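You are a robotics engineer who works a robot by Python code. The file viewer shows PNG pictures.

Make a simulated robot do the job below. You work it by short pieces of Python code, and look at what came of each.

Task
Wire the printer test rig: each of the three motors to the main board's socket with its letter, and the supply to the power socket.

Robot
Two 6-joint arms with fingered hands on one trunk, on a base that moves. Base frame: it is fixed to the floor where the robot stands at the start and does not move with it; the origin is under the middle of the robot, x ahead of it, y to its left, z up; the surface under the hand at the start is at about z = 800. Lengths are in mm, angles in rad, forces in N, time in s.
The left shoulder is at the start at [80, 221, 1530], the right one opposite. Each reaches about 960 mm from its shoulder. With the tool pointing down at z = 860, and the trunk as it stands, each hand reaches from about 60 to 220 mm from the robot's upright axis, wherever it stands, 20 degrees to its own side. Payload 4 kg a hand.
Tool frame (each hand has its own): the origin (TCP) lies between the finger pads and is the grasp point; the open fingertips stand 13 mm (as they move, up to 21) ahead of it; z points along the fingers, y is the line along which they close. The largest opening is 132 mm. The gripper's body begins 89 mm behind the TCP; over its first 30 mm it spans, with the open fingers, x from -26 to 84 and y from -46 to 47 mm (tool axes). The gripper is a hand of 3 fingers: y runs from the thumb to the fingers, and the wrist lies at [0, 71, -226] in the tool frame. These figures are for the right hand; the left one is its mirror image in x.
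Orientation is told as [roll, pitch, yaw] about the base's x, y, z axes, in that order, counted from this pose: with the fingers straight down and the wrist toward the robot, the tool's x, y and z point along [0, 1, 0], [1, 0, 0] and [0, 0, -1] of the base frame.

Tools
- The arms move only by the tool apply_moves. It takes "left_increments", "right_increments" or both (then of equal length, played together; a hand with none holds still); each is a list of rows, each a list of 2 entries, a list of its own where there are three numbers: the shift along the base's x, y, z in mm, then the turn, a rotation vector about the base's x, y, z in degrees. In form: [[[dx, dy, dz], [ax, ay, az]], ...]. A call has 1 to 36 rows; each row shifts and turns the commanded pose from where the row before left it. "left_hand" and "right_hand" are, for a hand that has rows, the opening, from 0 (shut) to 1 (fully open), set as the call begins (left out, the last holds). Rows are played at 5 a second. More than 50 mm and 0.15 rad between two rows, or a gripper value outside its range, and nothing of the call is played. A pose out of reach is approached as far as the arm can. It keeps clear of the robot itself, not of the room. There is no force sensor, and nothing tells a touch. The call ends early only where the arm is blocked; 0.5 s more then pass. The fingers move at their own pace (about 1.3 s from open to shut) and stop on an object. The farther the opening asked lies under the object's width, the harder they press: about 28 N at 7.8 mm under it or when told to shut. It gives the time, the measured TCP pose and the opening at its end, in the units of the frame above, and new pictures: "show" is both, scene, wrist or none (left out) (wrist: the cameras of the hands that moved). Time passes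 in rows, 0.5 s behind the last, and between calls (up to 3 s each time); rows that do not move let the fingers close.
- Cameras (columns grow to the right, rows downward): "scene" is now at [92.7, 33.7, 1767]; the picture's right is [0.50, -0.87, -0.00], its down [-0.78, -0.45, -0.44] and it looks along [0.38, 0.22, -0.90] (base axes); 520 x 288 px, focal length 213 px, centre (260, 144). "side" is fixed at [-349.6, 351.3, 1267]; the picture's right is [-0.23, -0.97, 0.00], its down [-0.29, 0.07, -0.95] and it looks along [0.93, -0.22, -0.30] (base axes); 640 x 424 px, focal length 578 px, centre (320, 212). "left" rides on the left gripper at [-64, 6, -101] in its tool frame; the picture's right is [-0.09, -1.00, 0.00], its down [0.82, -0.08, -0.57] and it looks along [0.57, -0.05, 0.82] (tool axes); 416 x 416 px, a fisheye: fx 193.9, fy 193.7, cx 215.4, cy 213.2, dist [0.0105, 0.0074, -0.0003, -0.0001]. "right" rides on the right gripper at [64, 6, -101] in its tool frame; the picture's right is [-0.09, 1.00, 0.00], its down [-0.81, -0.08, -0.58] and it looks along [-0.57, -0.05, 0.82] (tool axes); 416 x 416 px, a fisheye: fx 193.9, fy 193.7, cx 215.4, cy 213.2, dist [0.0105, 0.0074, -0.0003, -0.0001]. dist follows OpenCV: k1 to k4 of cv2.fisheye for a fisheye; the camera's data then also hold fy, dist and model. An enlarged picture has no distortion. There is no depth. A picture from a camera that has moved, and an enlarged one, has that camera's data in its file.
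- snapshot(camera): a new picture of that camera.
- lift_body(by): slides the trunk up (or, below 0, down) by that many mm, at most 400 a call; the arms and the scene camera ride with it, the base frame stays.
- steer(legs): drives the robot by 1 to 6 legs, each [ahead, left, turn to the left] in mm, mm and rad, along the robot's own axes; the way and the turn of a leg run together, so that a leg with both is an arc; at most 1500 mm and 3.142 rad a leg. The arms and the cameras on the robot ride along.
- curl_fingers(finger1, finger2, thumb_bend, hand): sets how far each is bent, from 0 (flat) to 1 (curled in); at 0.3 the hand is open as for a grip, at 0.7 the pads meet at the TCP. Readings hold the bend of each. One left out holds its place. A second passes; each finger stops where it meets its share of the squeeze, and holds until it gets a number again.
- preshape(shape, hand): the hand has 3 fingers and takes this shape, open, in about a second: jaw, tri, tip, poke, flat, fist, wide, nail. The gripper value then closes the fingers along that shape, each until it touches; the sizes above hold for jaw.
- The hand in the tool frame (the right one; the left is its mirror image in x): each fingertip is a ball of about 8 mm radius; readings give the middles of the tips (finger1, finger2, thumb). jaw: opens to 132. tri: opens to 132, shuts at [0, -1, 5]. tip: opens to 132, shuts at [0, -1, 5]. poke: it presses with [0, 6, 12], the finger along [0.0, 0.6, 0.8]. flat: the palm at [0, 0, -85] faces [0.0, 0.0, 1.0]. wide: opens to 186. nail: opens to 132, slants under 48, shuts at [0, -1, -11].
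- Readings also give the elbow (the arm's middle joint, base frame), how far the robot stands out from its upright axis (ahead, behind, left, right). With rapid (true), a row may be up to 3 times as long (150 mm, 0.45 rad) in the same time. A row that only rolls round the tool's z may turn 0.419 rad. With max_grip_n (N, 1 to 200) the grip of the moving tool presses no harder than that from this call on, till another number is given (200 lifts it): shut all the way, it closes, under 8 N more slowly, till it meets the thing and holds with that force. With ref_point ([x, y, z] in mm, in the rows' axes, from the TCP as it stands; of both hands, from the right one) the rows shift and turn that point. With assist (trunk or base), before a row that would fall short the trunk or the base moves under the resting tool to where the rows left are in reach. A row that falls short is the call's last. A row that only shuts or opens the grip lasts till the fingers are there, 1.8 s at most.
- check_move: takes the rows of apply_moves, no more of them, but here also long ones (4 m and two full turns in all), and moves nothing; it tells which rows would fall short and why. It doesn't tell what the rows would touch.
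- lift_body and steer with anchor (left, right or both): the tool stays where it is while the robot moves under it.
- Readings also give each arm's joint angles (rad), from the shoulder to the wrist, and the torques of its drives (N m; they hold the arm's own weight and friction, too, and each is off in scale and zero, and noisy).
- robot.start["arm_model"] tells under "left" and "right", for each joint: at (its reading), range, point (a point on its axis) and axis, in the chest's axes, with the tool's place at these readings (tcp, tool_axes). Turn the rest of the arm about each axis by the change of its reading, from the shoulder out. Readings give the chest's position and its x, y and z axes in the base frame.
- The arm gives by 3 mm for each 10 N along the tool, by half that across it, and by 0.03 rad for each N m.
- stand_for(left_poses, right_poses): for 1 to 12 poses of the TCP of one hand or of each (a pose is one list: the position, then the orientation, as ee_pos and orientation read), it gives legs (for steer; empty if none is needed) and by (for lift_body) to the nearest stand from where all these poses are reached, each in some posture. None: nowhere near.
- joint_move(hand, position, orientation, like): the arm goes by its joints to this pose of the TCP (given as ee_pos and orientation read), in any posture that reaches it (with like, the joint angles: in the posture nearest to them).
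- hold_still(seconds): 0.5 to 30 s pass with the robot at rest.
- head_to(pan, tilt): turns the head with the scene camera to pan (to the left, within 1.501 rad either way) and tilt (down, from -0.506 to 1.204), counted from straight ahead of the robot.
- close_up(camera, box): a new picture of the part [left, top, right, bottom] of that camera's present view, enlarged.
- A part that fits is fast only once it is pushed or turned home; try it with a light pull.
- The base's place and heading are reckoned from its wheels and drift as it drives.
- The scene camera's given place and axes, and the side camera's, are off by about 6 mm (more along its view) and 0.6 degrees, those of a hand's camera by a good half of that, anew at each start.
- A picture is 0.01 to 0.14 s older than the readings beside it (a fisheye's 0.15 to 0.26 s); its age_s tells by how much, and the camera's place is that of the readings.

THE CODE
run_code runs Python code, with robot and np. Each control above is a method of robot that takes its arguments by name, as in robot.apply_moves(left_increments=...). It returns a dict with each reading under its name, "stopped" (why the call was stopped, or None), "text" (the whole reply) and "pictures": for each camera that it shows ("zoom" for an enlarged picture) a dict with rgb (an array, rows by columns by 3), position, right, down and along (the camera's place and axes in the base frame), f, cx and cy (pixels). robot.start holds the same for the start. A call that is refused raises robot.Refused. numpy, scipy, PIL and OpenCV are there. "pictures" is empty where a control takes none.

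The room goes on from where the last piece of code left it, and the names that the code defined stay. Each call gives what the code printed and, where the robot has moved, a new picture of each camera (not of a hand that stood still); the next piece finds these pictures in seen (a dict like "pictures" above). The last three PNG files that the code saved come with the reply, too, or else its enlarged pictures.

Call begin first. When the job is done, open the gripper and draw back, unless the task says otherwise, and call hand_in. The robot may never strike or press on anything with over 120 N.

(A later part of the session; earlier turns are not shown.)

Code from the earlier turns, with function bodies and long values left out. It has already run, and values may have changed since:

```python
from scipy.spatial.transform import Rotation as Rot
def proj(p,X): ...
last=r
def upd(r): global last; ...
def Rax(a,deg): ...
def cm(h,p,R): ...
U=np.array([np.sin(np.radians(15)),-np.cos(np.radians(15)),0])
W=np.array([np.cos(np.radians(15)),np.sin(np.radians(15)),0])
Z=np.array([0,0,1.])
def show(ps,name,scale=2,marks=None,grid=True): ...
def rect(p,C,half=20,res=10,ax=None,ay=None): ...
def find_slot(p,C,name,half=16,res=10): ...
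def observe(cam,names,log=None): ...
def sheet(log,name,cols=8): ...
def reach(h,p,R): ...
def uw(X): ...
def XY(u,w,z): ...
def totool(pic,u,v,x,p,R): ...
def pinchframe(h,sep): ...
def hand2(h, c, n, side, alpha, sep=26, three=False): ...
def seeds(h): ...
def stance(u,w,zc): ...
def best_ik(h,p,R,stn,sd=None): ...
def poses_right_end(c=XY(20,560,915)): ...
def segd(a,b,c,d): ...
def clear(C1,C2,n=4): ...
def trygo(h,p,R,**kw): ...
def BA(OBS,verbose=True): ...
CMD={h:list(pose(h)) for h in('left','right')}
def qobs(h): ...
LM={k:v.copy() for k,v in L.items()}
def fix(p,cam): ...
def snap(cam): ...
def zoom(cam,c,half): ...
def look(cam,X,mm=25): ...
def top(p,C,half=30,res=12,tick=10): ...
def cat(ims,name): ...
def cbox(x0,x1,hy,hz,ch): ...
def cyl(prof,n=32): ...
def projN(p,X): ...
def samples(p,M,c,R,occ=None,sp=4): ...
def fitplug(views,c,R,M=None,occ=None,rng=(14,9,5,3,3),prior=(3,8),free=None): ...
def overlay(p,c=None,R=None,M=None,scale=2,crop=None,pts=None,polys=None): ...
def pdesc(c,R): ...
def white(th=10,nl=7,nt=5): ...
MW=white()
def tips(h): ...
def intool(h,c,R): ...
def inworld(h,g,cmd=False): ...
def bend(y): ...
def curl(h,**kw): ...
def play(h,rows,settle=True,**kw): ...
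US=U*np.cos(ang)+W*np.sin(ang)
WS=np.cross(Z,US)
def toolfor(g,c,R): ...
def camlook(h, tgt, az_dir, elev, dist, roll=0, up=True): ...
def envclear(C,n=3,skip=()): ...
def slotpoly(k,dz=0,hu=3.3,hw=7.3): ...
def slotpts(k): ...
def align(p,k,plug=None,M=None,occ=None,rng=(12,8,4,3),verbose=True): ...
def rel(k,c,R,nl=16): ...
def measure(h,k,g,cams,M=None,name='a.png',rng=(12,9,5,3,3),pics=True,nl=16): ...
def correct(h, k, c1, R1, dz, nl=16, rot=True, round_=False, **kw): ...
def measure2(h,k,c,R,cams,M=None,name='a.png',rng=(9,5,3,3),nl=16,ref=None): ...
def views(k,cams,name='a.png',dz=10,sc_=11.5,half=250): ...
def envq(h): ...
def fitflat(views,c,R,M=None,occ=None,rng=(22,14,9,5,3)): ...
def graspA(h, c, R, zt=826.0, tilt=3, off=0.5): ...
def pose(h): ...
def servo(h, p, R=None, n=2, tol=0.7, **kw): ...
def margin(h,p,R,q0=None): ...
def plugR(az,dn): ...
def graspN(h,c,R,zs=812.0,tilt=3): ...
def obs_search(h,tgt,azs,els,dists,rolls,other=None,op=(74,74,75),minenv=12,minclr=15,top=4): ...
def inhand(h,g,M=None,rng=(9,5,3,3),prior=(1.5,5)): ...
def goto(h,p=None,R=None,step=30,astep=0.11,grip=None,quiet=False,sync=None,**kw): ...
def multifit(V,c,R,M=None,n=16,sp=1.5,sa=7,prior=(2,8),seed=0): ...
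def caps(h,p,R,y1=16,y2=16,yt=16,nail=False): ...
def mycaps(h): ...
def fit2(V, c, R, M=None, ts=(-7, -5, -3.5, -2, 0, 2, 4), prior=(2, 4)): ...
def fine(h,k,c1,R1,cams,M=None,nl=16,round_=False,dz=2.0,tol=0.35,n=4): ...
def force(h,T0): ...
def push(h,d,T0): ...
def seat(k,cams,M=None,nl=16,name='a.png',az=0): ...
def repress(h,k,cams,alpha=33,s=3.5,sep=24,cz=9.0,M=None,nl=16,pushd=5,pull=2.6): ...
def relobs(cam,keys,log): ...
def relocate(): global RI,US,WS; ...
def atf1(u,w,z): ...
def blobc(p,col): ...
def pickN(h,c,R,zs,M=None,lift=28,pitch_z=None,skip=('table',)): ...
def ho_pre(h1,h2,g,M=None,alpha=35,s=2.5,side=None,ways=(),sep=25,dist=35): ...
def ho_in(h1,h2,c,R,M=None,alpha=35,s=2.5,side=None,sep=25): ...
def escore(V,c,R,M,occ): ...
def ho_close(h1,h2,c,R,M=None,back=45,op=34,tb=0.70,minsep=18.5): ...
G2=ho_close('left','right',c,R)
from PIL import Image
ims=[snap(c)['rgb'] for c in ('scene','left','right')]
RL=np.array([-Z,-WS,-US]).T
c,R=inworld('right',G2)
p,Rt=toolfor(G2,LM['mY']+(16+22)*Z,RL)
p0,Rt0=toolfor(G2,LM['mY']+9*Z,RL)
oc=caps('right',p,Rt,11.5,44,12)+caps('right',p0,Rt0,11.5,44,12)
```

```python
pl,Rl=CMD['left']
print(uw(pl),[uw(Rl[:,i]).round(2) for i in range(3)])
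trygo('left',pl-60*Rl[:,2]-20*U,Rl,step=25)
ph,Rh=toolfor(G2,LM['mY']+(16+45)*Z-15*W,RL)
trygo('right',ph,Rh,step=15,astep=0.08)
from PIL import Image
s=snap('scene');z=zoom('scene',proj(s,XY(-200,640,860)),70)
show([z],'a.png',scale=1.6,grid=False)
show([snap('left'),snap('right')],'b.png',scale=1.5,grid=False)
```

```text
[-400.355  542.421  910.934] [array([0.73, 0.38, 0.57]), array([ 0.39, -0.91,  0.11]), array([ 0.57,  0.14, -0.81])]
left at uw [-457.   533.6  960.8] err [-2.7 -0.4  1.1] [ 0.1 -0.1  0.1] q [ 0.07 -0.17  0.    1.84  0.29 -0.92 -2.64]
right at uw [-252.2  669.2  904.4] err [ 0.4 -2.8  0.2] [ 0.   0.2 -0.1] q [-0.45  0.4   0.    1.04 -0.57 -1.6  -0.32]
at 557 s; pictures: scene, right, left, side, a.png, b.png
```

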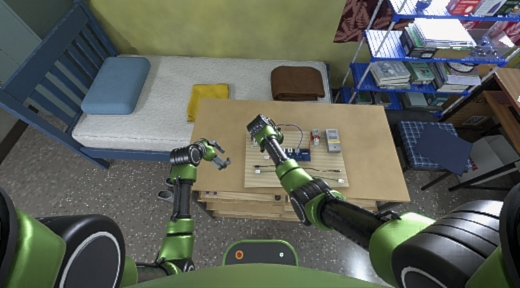

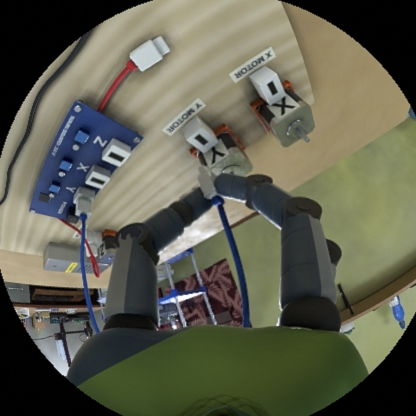

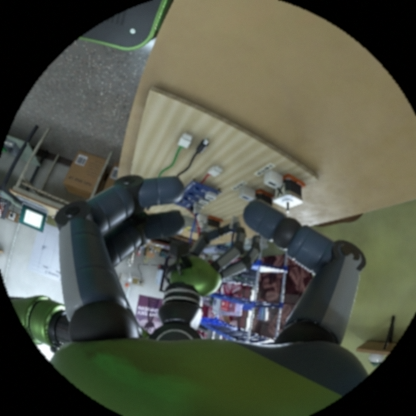

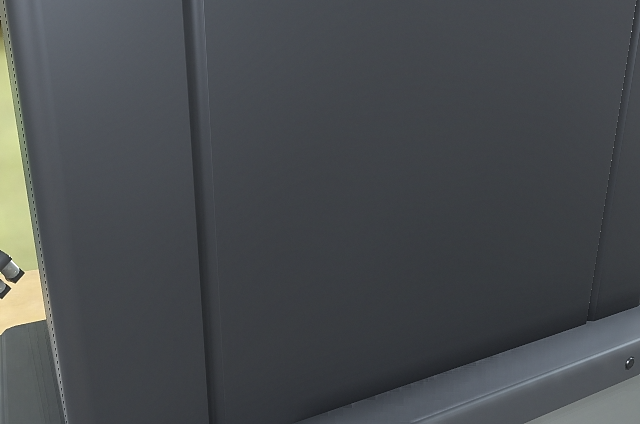

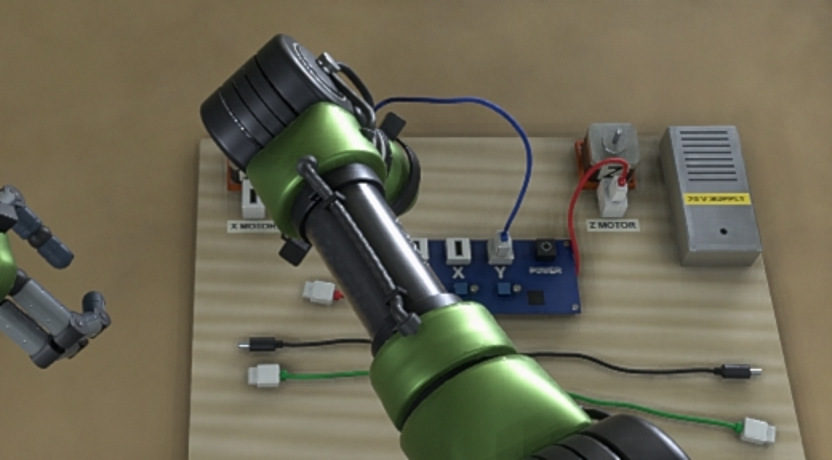

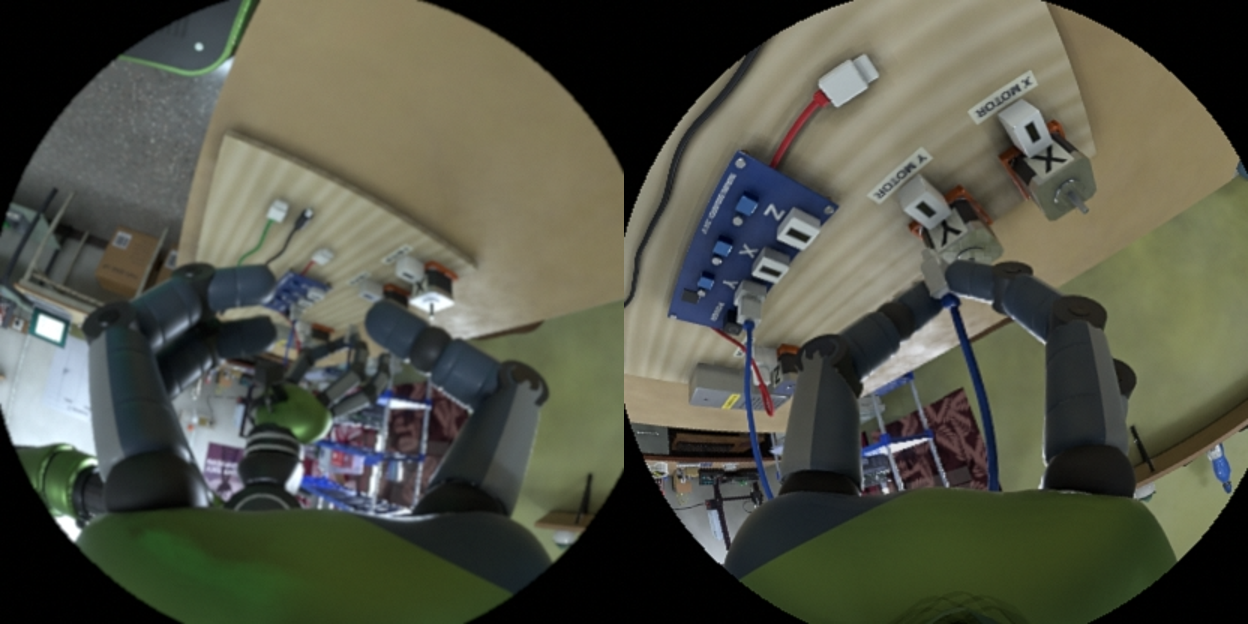

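```python
O=obs_search('left',LM['mY']+10*Z,[190,200,210,220],[20,25,30],[230,260],[0,15,30],oc,top=12,minenv=10,minclr=12)
upd(robot.preshape(shape='jaw',hand='left'));print(last['left_fingertips'])
```

```text
((200, 20, 260, 0), 0.35, 42.0, 29.0) [-382.  640.  886.]
((200, 25, 260, 0), 0.48, 46.0, 21.2) [-378.  642.  897.]
((200, 30, 260, 15), 0.39, 57.0, 21.9) [-373.  645.  909.]
((200, 30, 260, 0), 0.56, 51.2, 14.4) [-373.  643.  909.]
((200, 25, 260, 15), 0.27, 54.0, 35.2) [-378.  643.  898.]
((200, 25, 230, 15), 0.39, 26.9, 16.7) [-353.  652.  885.]
((190, 30, 260, 0), 0.22, 47.3, 31.7) [-378.  664.  909.]
((210, 20, 260, 0), 0.82, 46.7, 17.6) [-372.  619.  886.]
((190, 25, 260, 0), 0.11, 41.2, 38.1) [-384.  663.  897.]
((210, 25, 260, 15), 0.87, 54.0, 23.2) [-369.  622.  898.]
((190, 25, 230, 0), 0.16, 17.0, 18.4) [-357.  668.  885.]
((200, 20, 230, 15), 0.17, 26.0, 25.0) [-356.  651.  876.]
[[-11.7, 73.7, 4.8], [12.0, 73.3, 5.1], [-0.9, -72.7, 5.4]]
at 558 s; pictures: scene, left, side
```

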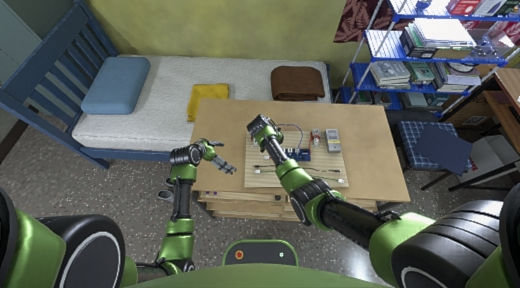

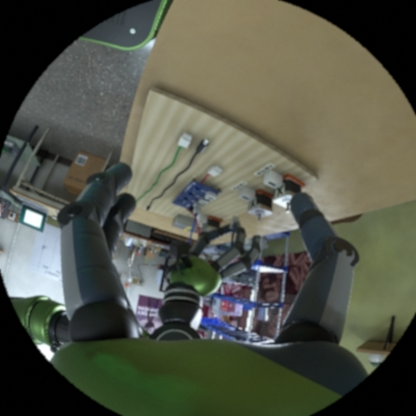

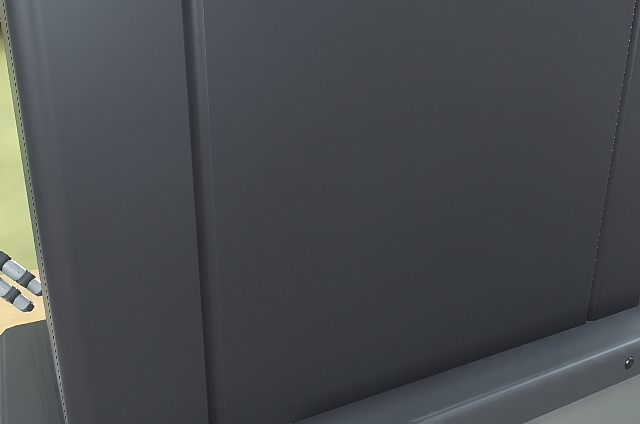

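```python
po,Ro=camlook('left',LM['mY']+10*Z,Rax(Z,200)@U,22,255,5)
print(envclear(caps('left',po,Ro,74,74,75),2),clear(caps('left',po,Ro,74,74,75),oc+mycaps('right'),2))
ok=trygo('left',po-50*U+25*Z,Ro,step=25)
if ok: ok=trygo('left',po,Ro,step=15)
p,Rt=toolfor(G2,LM['mY']+(16+20)*Z,RL)
servo('right',p,Rt,step=8)
c1,R1=measure('right','mY',G2,['right','left'])
show([snap('left'),snap('right')],'b.png',scale=1.5,grid=False)
```

```text
[(41.2, 't2', 'mX'), (50.6, 't2', 'mXsh')] [(26.9, 'f22', 'cam'), (31.6, 'f21', 'cam')]
left at uw [-424.7  641.2  912.8] err [ 1.4 -1.4 -0.9] [-0.1  0.  -0.2] q [-0.03  0.1   0.    1.4   0.33 -0.65 -2.8 ]
left at uw [-374.9  644.4  887.8] err [ 1.2  1.7 -0.9] [ 0.1 -0.  -0.1] q [-0.14  0.13  0.    1.29  0.21 -0.54 -2.64]
right servo at [-252.1  687.9  878.4] err [ 0.5  0.9 -0.8] q [-0.44  0.48  0.    0.83 -0.57 -1.48 -0.26]
   align right 52 shift [0.73 0.51 0.76] bias 1.14 med 0.36
   align left 52 shift [ 0.25 -0.76 -0.04] bias 0.07 med 0.46
mY tip du 1.18 dw 0.27 dz 20.60 | tilt u 0.6 w -0.5 yaw -5.8 (126, 0.47, 0.87) in tool [ 7.  -0.8  6.7]
at 566 s; pictures: scene, right, left, side, a.png, b.png
```

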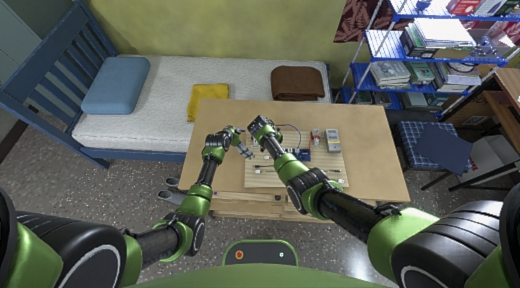

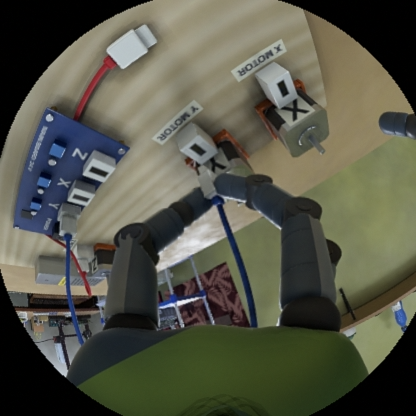

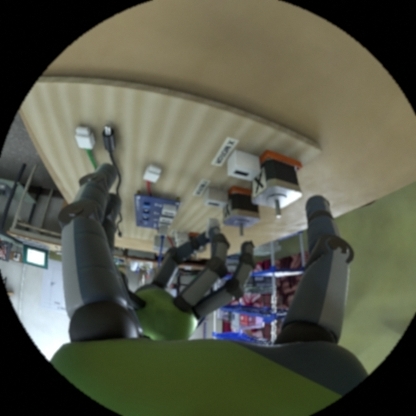

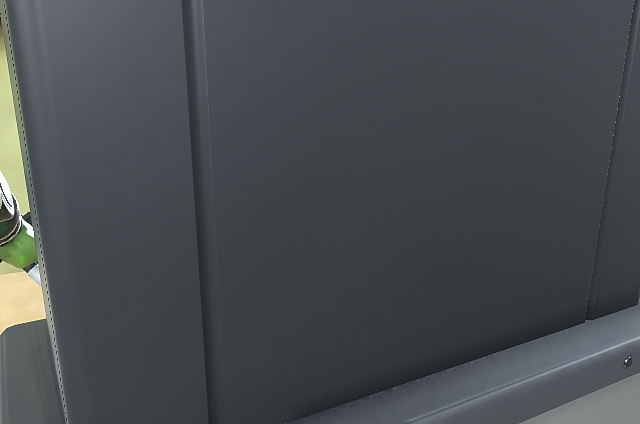

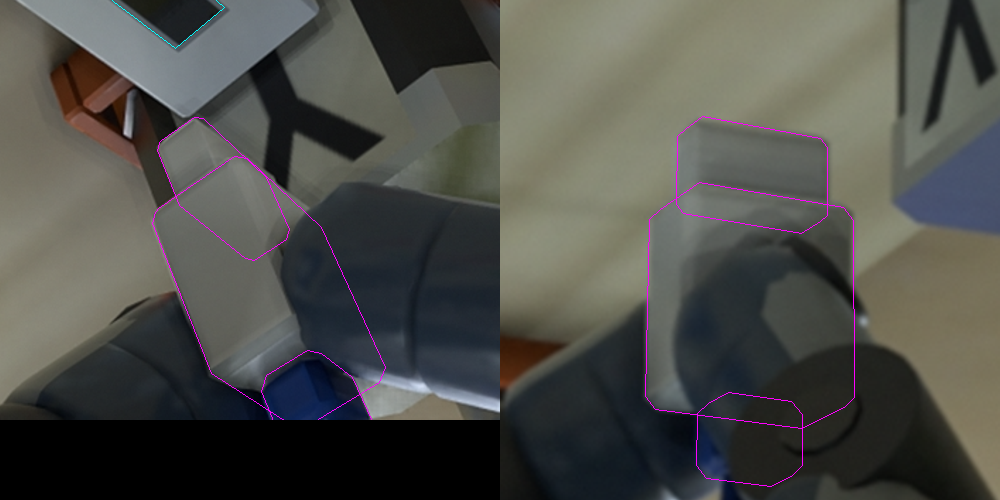

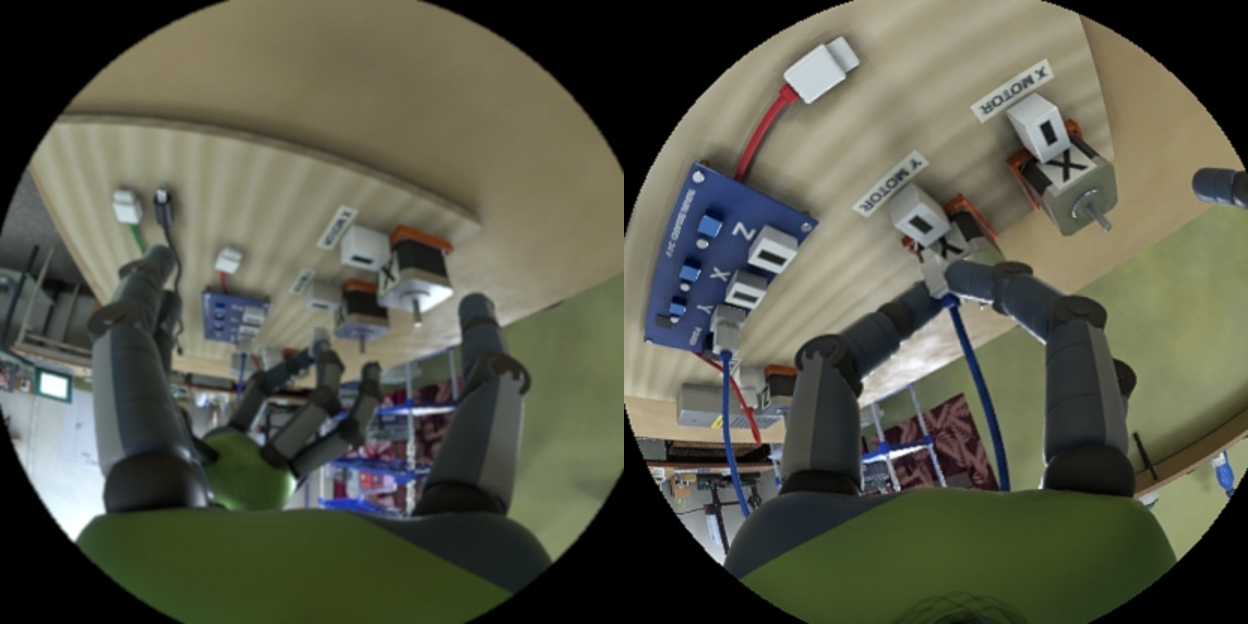

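```python
g=intool('right',c1,R1)
correct('right','mY',c1,R1,8)
c1,R1=measure('right','mY',g,['right','left'],name='b.png')
pf,Rf=toolfor(intool('right',c1,R1),LM['mY']+9*Z,RL);t=last['right_fingertips']
print(envclear(caps('right',pf,Rf,11.5,t[1][1],12),4))
c1,R1=fine('right','mY',c1,R1,['right','left'])
```

```text
align right 41 shift [1.27 0.47 0.97] bias 1.25 med 0.24
   align left 52 shift [ 0.2  -0.7  -0.09] bias 0.03 med 0.47
mY tip du 0.17 dw 0.26 dz 7.67 | tilt u -0.3 w 0.9 yaw 3.1 (141, 0.49, 0.87) in tool [ 6.4 -1.4  7.2]
[(3.4, 't2', 'mYso'), (4.5, 'f12', 'mYso'), (5.3, 'f22', 'mY'), (8.5, 'f12', 'mY')]
tip du 0.17 dw 0.67 dz 0.95 | tilt u -0.7 w -0.2 yaw 2.0
tip du -1.07 dw -0.91 dz 2.04 | tilt u -0.4 w -0.3 yaw 1.0
tip du 1.16 dw 0.47 dz 3.05 | tilt u -0.4 w -0.4 yaw 0.7
tip du -0.13 dw 0.27 dz 1.76 | tilt u -0.2 w 0.2 yaw 0.6
at 573 s; pictures: scene, right, side, b.png, a.png
```

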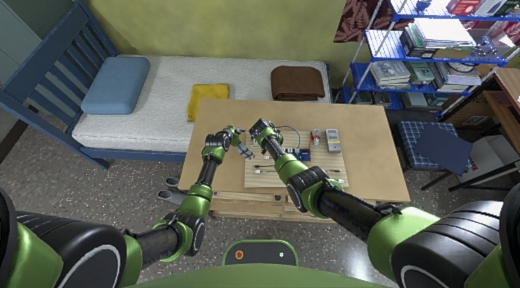

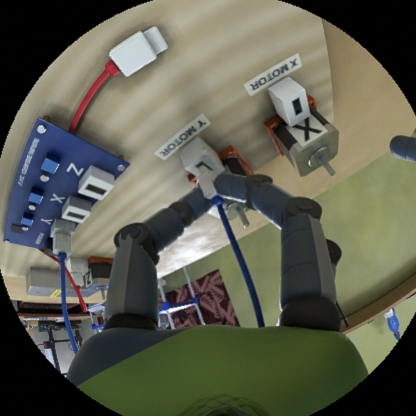

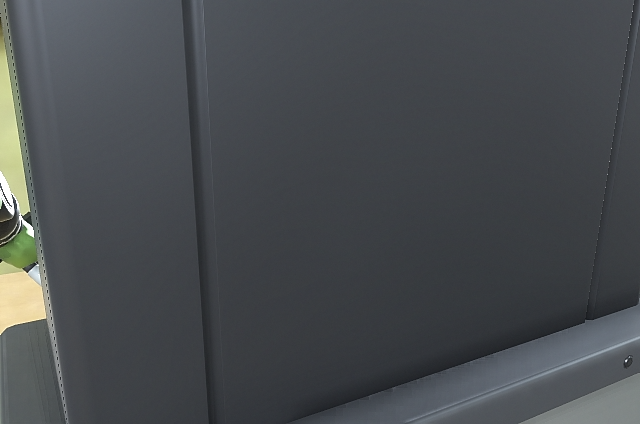

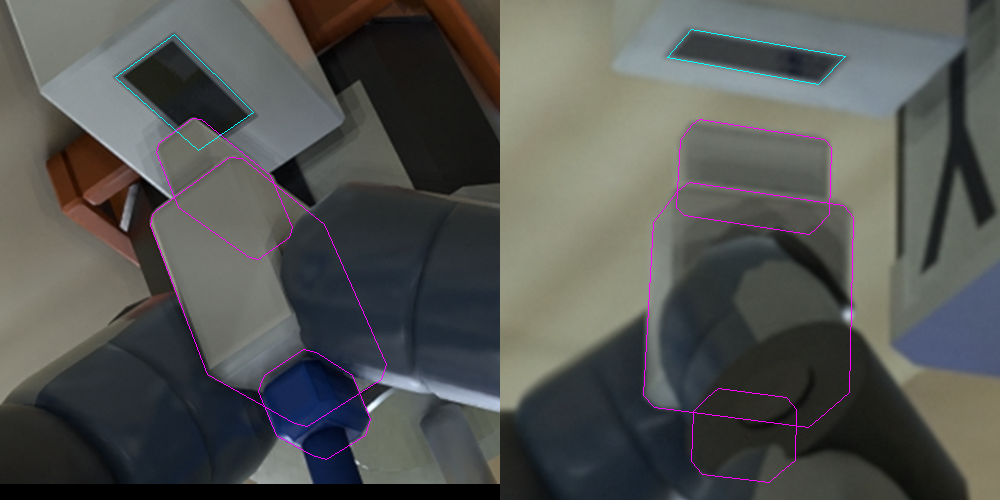

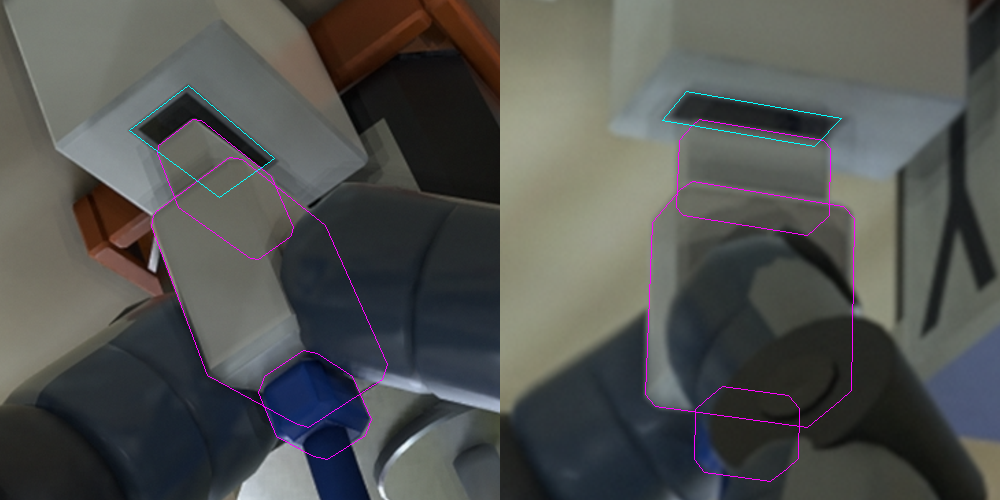

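```python
T0=envq('right');g=intool('right',c1,R1)
push('right',4,T0);views('mY',['right','left'],'b.png',sc_=14)
push('right',3,T0);views('mY',['right','left'],'a.png',sc_=14)
```

```text
push 4 z 856.4 lag [-0.8  0.3  0.7] F 1.6 [11.9, 8.4, 1.0] [-0.1, -8.5, 3.7]
right at uw [-253.   688.4  857.6] err [0.2 2.  4.9] [ 0.3 -0.2  0.3] q [-0.43  0.51  0.    0.72 -0.58 -1.37 -0.26]
  push 3 z 857.6 lag [0.2 2.  4.9] F 4.4 [12.3, 9.2, 0.2] [0.3, -8.1, 4.2]
at 575 s; pictures: scene, right, side, b.png, a.png
```

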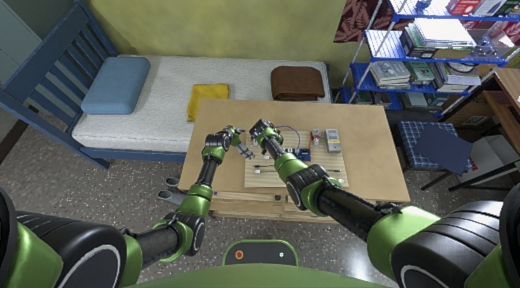

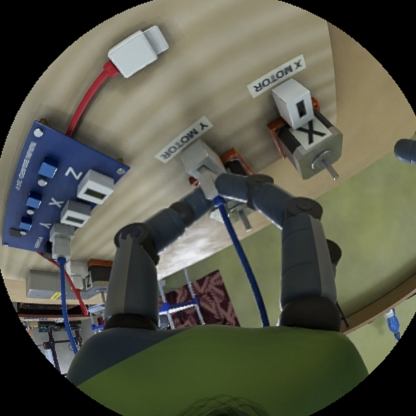

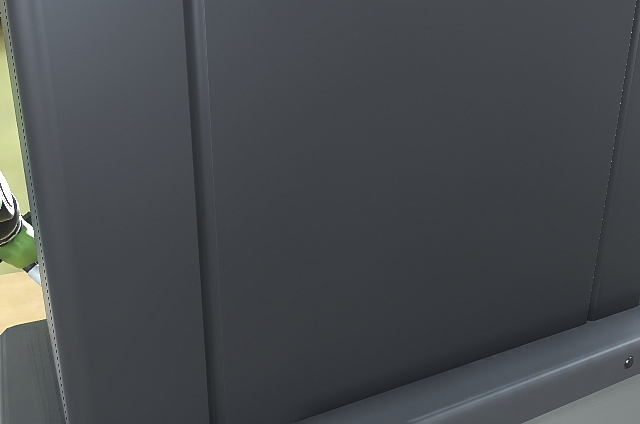

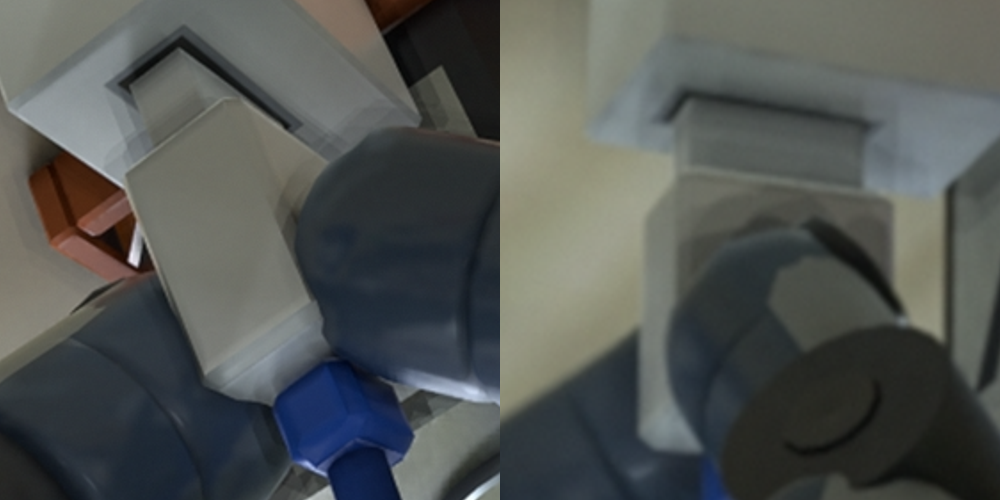

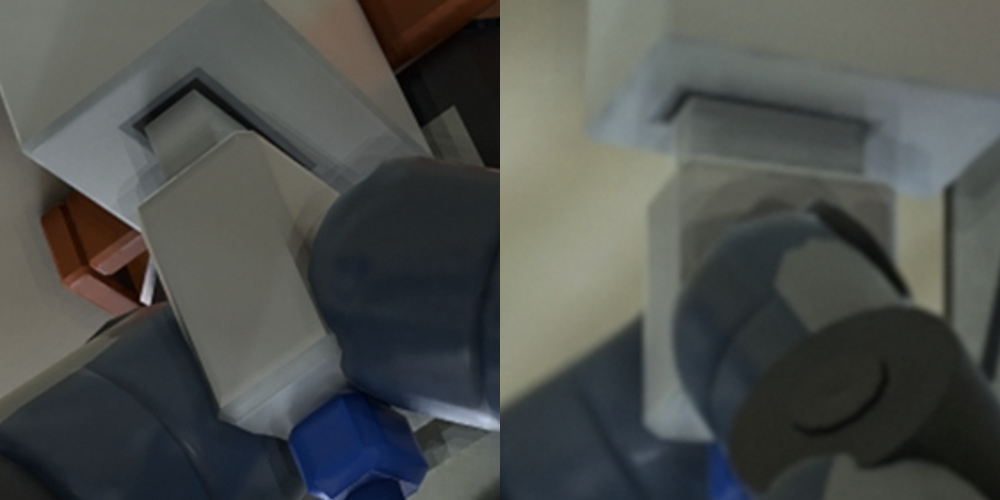

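```python
c1,R1=measure('right','mY',g,['right','left'],name='b.png',rng=(16,12,8,5,3))
push('right',3,T0);views('mY',['right','left'],'a.png',sc_=14)
```

```text
align right 29 shift [ 0.54 -0.68 -0.57] bias -0.13 med 0.13
   align left 28 shift [ 0.35 -0.73  0.18] bias 0.07 med 0.23
mY tip du 0.53 dw 1.01 dz -1.24 | tilt u 2.0 w 1.2 yaw -0.2 (142, 0.7, 0.65) in tool [ 7.5 -1.   7.6]
  push 3 z 851.3 lag [-1.1 -1.1  1.6] F 1.5 [12.4, 7.0, -0.3] [0.2, -10.2, 3.5]
at 577 s; pictures: scene, right, side, b.png, a.png
```

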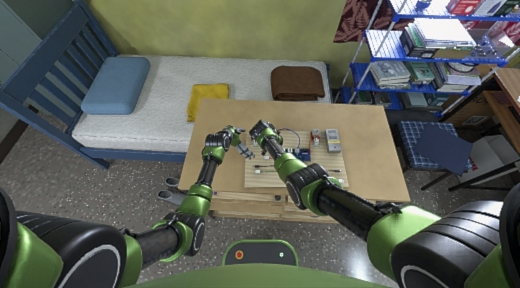

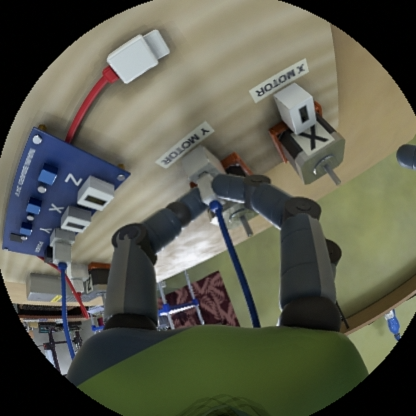

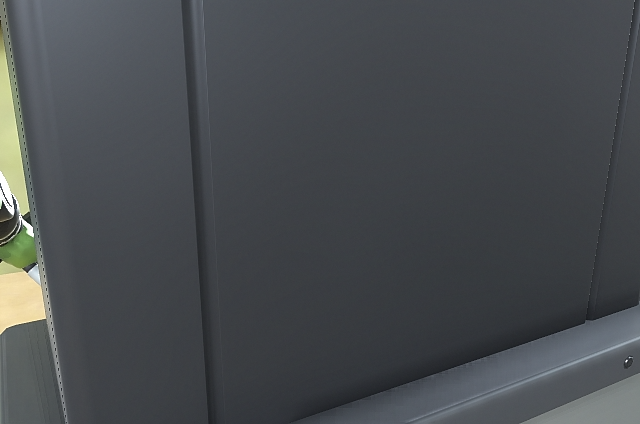

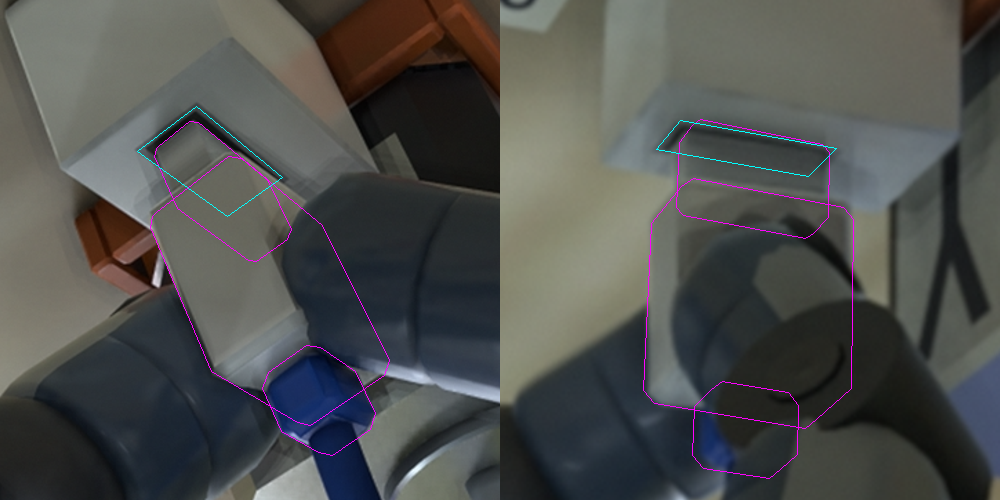

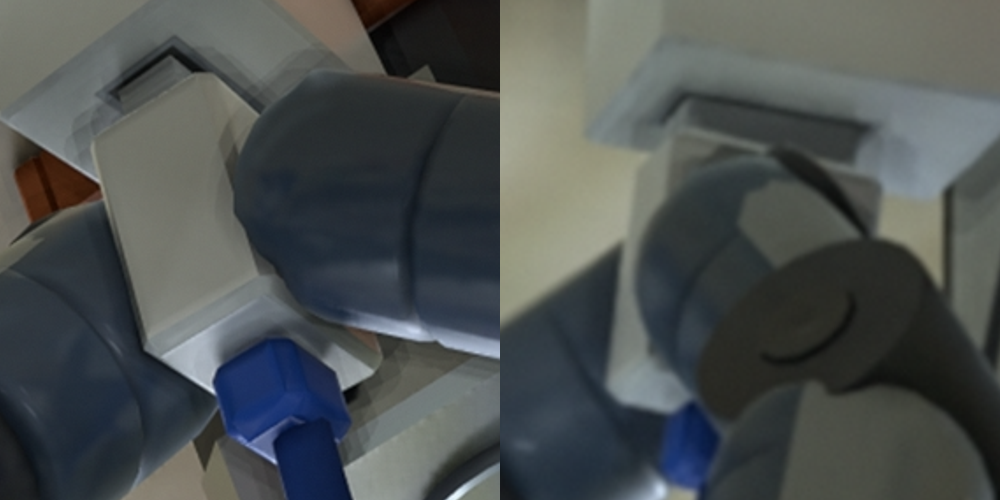

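```python
V=[look(cam,LM['mY']+10*Z,24) for cam in ('right','left')]
cg,Rg=inworld('right',g);occ=mycaps('left')+mycaps('right')
V=[align(v,'mY',(cg,Rg),MW,occ=occ) for v in V]
c1,R1,qf=multifit(V,cg+[0,0,1.5],Rg,n=20,sp=1.2,sa=6);print(rel('mY',c1,R1),qf,intool('right',c1,R1)[0].round(1))
print([(R1.T@(x-c1)).round(1) for x in tips('right')])
cat([overlay(v,c1,R1,MW,scale=12/(v['f']/np.linalg.norm(c1-v['position'])),polys=[slotpoly('mY')],crop=(c1+3*R1[:,0],250)) for v in V],'a.png')
```

```text
align: slot hidden
   align: slot hidden
tip du -0.93 dw -2.05 dz -4.12 | tilt u -2.7 w 4.5 yaw -2.1 (125, 0.57, 0.71, 0.56) [ 6.1 -1.3  4.3]
[array([-3.3,  3.5, 10.4]), array([-15.9, -33.5,  31.6]), array([ -1.1,  -0.4, -10.6])]
at 577 s; pictures: a.png
```

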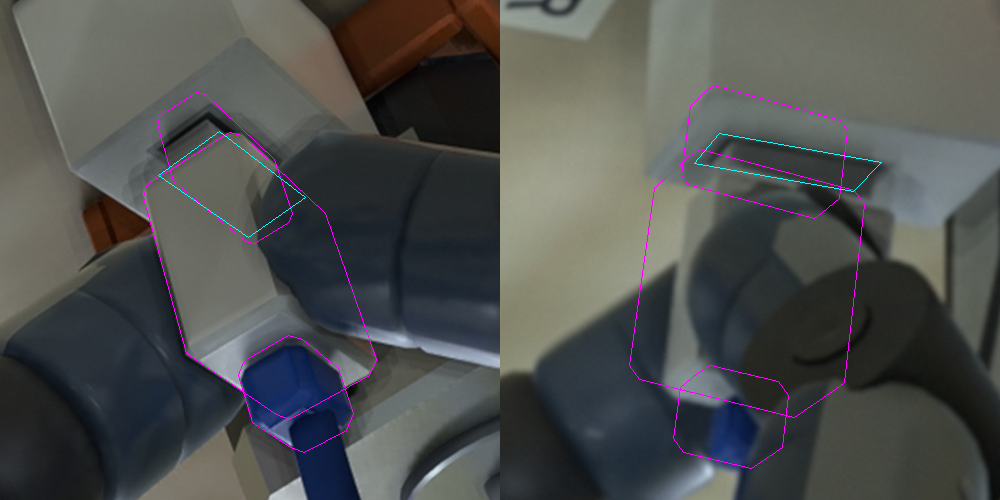

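```python
goto('right',CMD['right'][0]+1.3*W,quiet=True,sync=False)
push('right',2.5,T0);views('mY',['right','left'],'b.png',sc_=14)
push('right',2.5,T0);views('mY',['right','left'],'a.png',sc_=14)
```

```text
right at uw [-253.2  686.9  850.4] err [ 0.  -0.8  3.1] [ 0.3 -0.   0.3] q [-0.43  0.52  0.    0.67 -0.58 -1.35 -0.25]
  push 2.5 z 850.4 lag [ 0.  -0.8  3.1] F 1.3 [12.4, 6.8, -0.1] [0.1, -8.9, 2.6]
right at uw [-255.3  689.1  850.3] err [-2.1  1.4  5.6] [ 0.4 -0.3  0.3] q [-0.43  0.53  0.    0.65 -0.58 -1.34 -0.24]
  push 2.5 z 850.3 lag [-2.1  1.4  5.6] F 6.7 [12.0, 7.3, 0.5] [0.2, -12.4, 5.3]
at 581 s; pictures: scene, side, b.png, a.png
```

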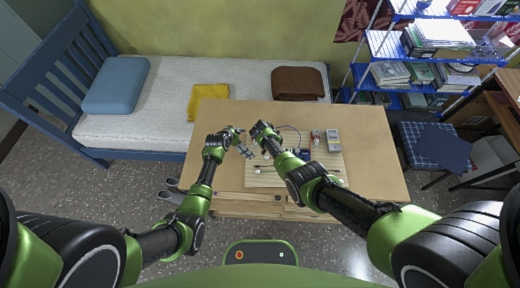

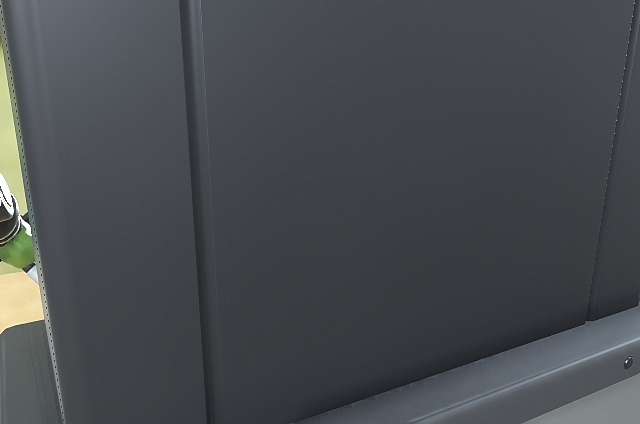

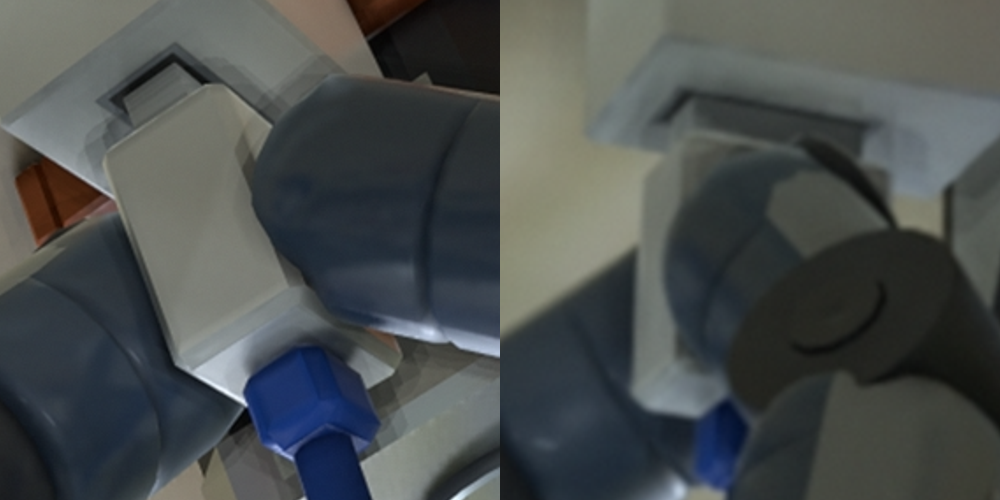

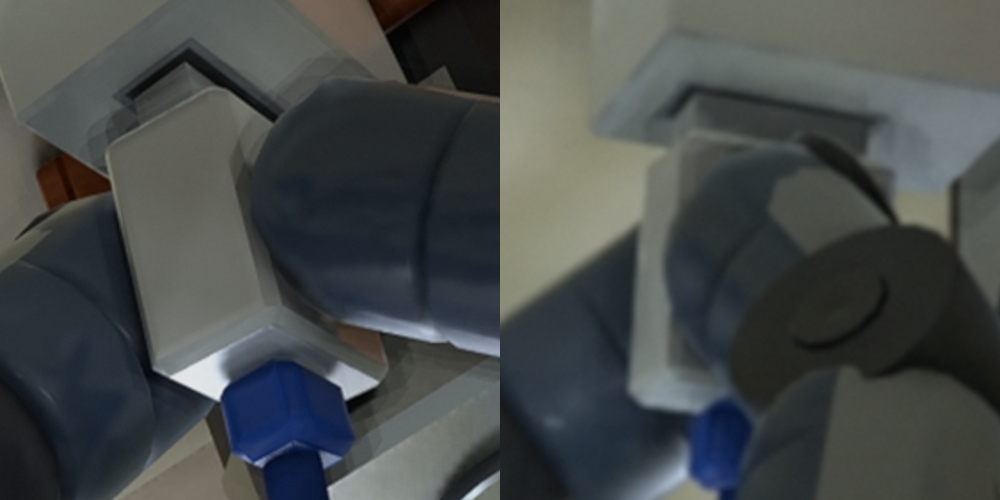

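```python
def inslot(k,cams,Rn,dz0=-4,M=None,nl=16,name='a.png',n=14):
    M=M or MW
    V=[look(cam,LM[k]+10*Z,24) for cam in cams]
    c0=LM[k]+(nl+dz0)*Z;occ=mycaps('left')+mycaps('right')
    c1,R1,qf=multifit(V,c0,Rn,[M[0],M[2]],n=n,sp=0.7,sa=3.5,prior=(1.5,6));print(rel(k,c1,R1,nl),qf)
    cat([overlay(v,c1,R1,M,scale=12/(v['f']/np.linalg.norm(c1-v['position'])),polys=[slotpoly(k) if k not in('sup','bP') else slotpts(k)[0]],crop=(c1+3*R1[:,0],250)) for v in V],name)
    return c1,R1
c1,R1=inslot('mY',['right','left'],RL)
print([(R1.T@(x-c1)).round(1) for x in tips('right')],last['right_bend'])
```

```text
tip du -1.73 dw -0.08 dz -5.90 | tilt u -9.0 w -3.3 yaw 2.8 (124, 0.48, 0.76, 0.72)
[array([-1.8,  2.5, 13. ]), array([-17.7, -33.2,  33.3]), array([ -1. ,   0.8, -10.4])] [0.72, 0.48, 0.69]
at 581 s; pictures: a.png
```

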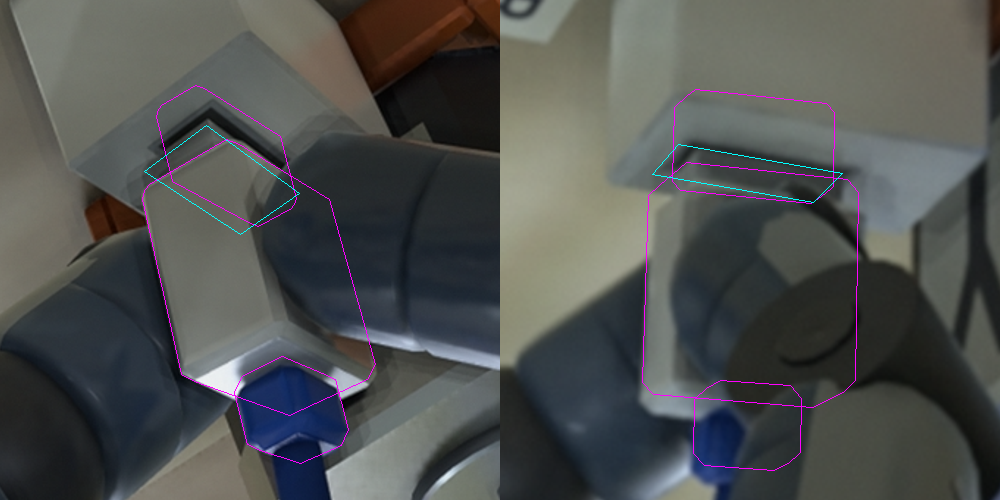

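```python
curl('right',thumb_bend=0.718)
goto('right',CMD['right'][0]-1.0*U,quiet=True,sync=False)
print(uw(pose('right')[0]-CMD['right'][0]).round(1),force('right',T0))
c1,R1=inslot('mY',['right','left'],RL,name='b.png')
views('mY',['right','left'],'a.png',sc_=14)
```

```text
right tips [[12.8, 8.0, -0.4], [-11.2, 44.2, 6.0], [-0.6, -10.0, 3.8]] [0.72, 0.48, 0.69]
[0.5 0.7 2.8] 3.2
tip du -1.10 dw -0.89 dz -4.88 | tilt u -2.2 w 0.0 yaw -0.9 (123, 0.45, 0.89, 0.77)
at 583 s; pictures: scene, side, b.png, a.png
```

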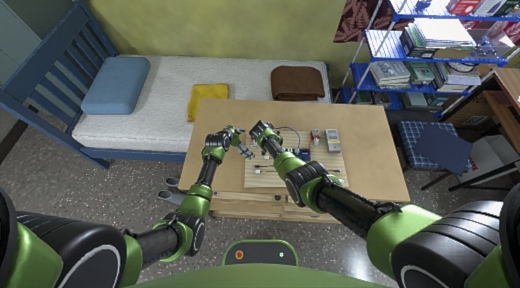

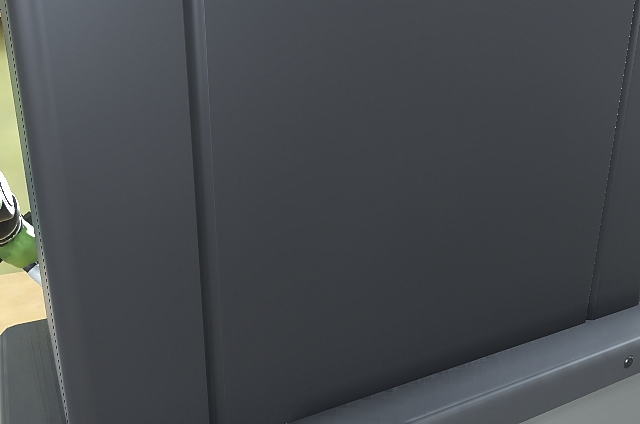

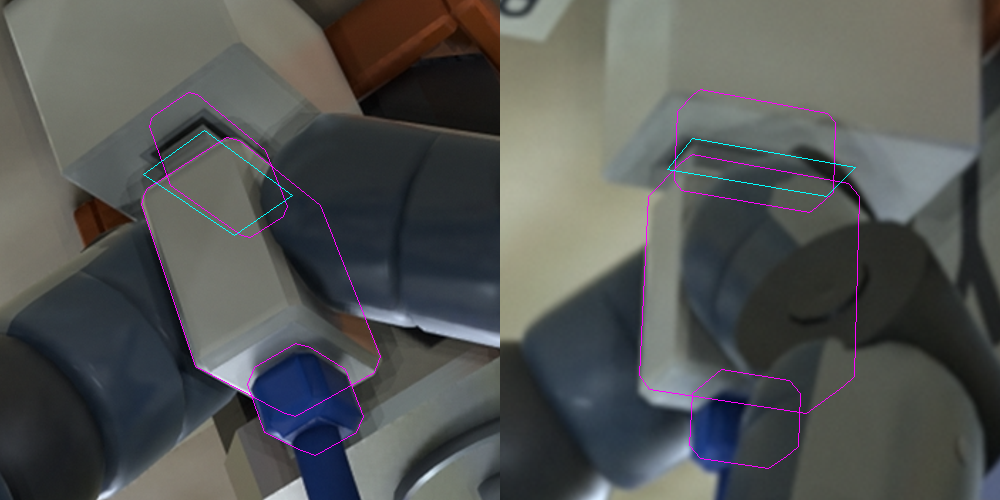

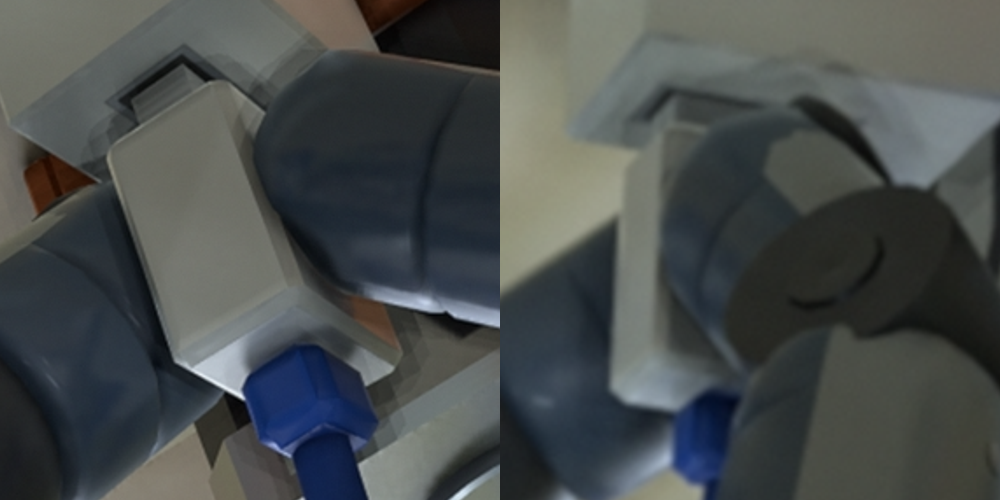

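```python
print([(R1.T@(x-c1)).round(1) for x in tips('right')])
curl('right',finger1=0.77,thumb_bend=0.735)
push('right',3,T0)
c1,R1=inslot('mY',['right','left'],RL,dz0=-6,name='b.png')
print([(R1.T@(x-c1)).round(1) for x in tips('right')])
views('mY',['right','left'],'a.png',sc_=14)
```

```text
[array([-0.2,  2.7, 10.5]), array([-15.9, -33.4,  29.8]), array([  1.9,  -1.7, -11.8])]
right tips [[11.8, 5.7, 0.3], [-11.2, 44.2, 6.0], [-0.2, -12.4, 5.4]] [0.72, 0.48, 0.69]
right at uw [-255.2  688.8  847.7] err [-1.   1.1  6. ] [ 0.3 -0.3  0.3] q [-0.43  0.54  0.    0.62 -0.59 -1.33 -0.23]
  push 3 z 847.7 lag [-1.   1.1  6. ] F 8.5 [12.6, 7.2, 0.2] [-0.3, -11.3, 5.0]
tip du -1.65 dw -0.95 dz -4.37 | tilt u -2.3 w 1.0 yaw -1.0 (127, 0.47, 0.89, 0.77)
[array([ 0.8,  1.9, 10.7]), array([-14.9, -34.4,  30.9]), array([  3.7,  -2.2, -11.8])]
at 585 s; pictures: scene, side, b.png, a.png
```

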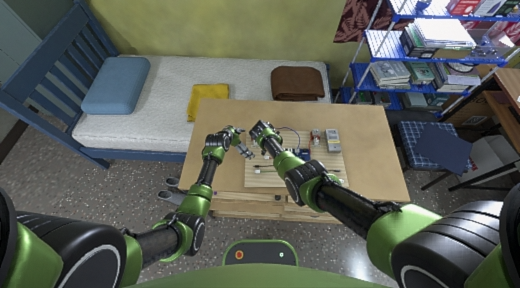

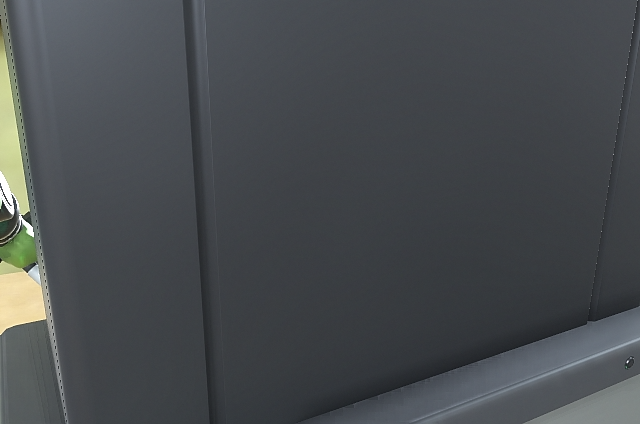

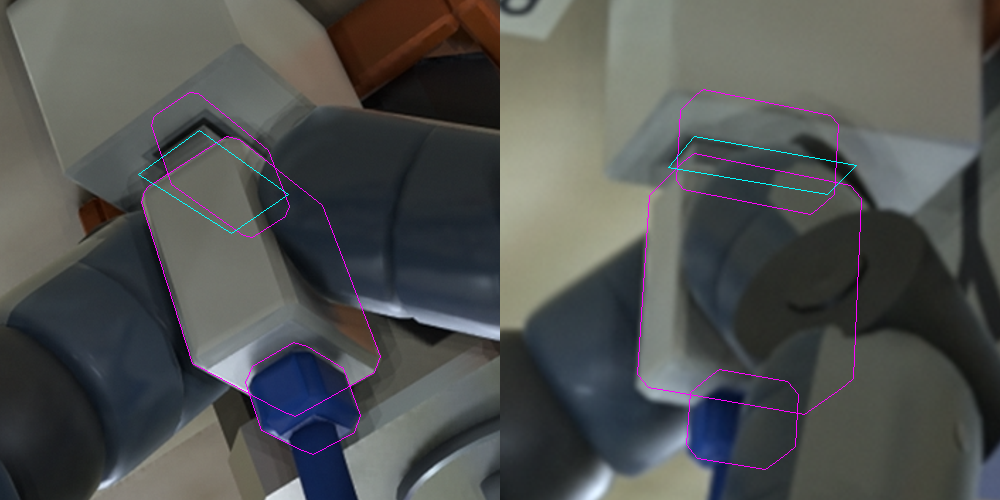

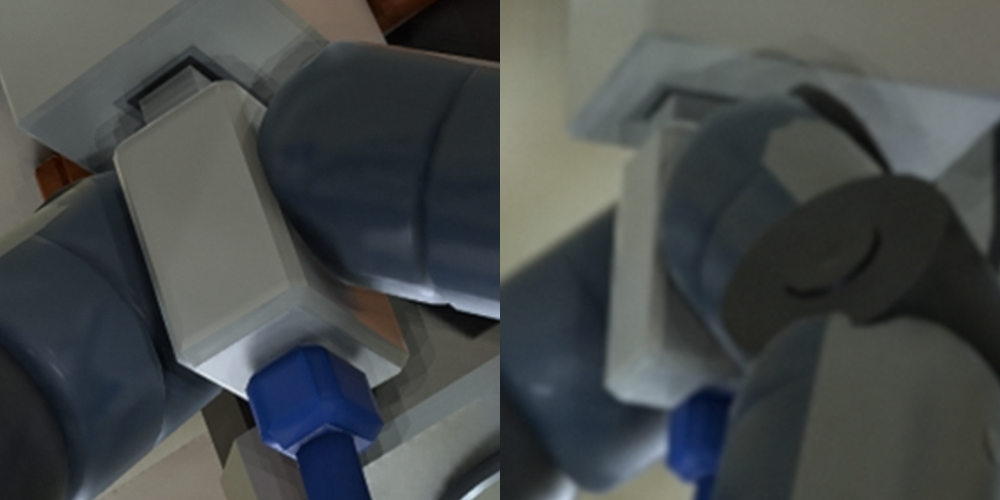

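```python
push('right',-5,T0)
curl('right',finger1=bend(13.5),thumb_bend=bend(14.5));upd(robot.hold_still(seconds=0.5))
c1,R1=inslot('mY',['right','left'],RL,dz0=-4.5,name='b.png')
print([(R1.T@(x-c1)).round(1) for x in tips('right')],uw(pose('right')[0]).round(1))
p2,R2=hand2('right',LM['mY']+(11.6+4.5)*Z,-Z,-WS,33,24)
print(uw(p2).round(1),np.degrees(Rot.from_matrix(R2@pose('right')[1].T).as_rotvec()).round(1))
views('mY',['right','left'],'a.png',sc_=14)
```

```text
push -5 z 848.1 lag [-0.8  1.   1.4] F 3.2 [12.3, 6.6, 1.2] [-0.3, -11.3, 5.0]
right tips [[11.9, 15.0, 5.3], [-11.2, 44.2, 6.0], [0.2, -16.4, 3.5]] [0.66, 0.48, 0.65]
tip du -1.83 dw -1.13 dz -4.15 | tilt u -3.1 w 1.1 yaw -0.9 (172, 0.04, 0.87, 0.78)
[array([ 2.8, -5. , 16.4]), array([-14.5, -34.8,  30.4]), array([  3.6,   0.8, -16.7])] [-254.5  688.9  848.1]
[-253.7  688.1  855.6] [-1.9 -0.7  1. ]
at 588 s; pictures: scene, right, side, b.png, a.png
```

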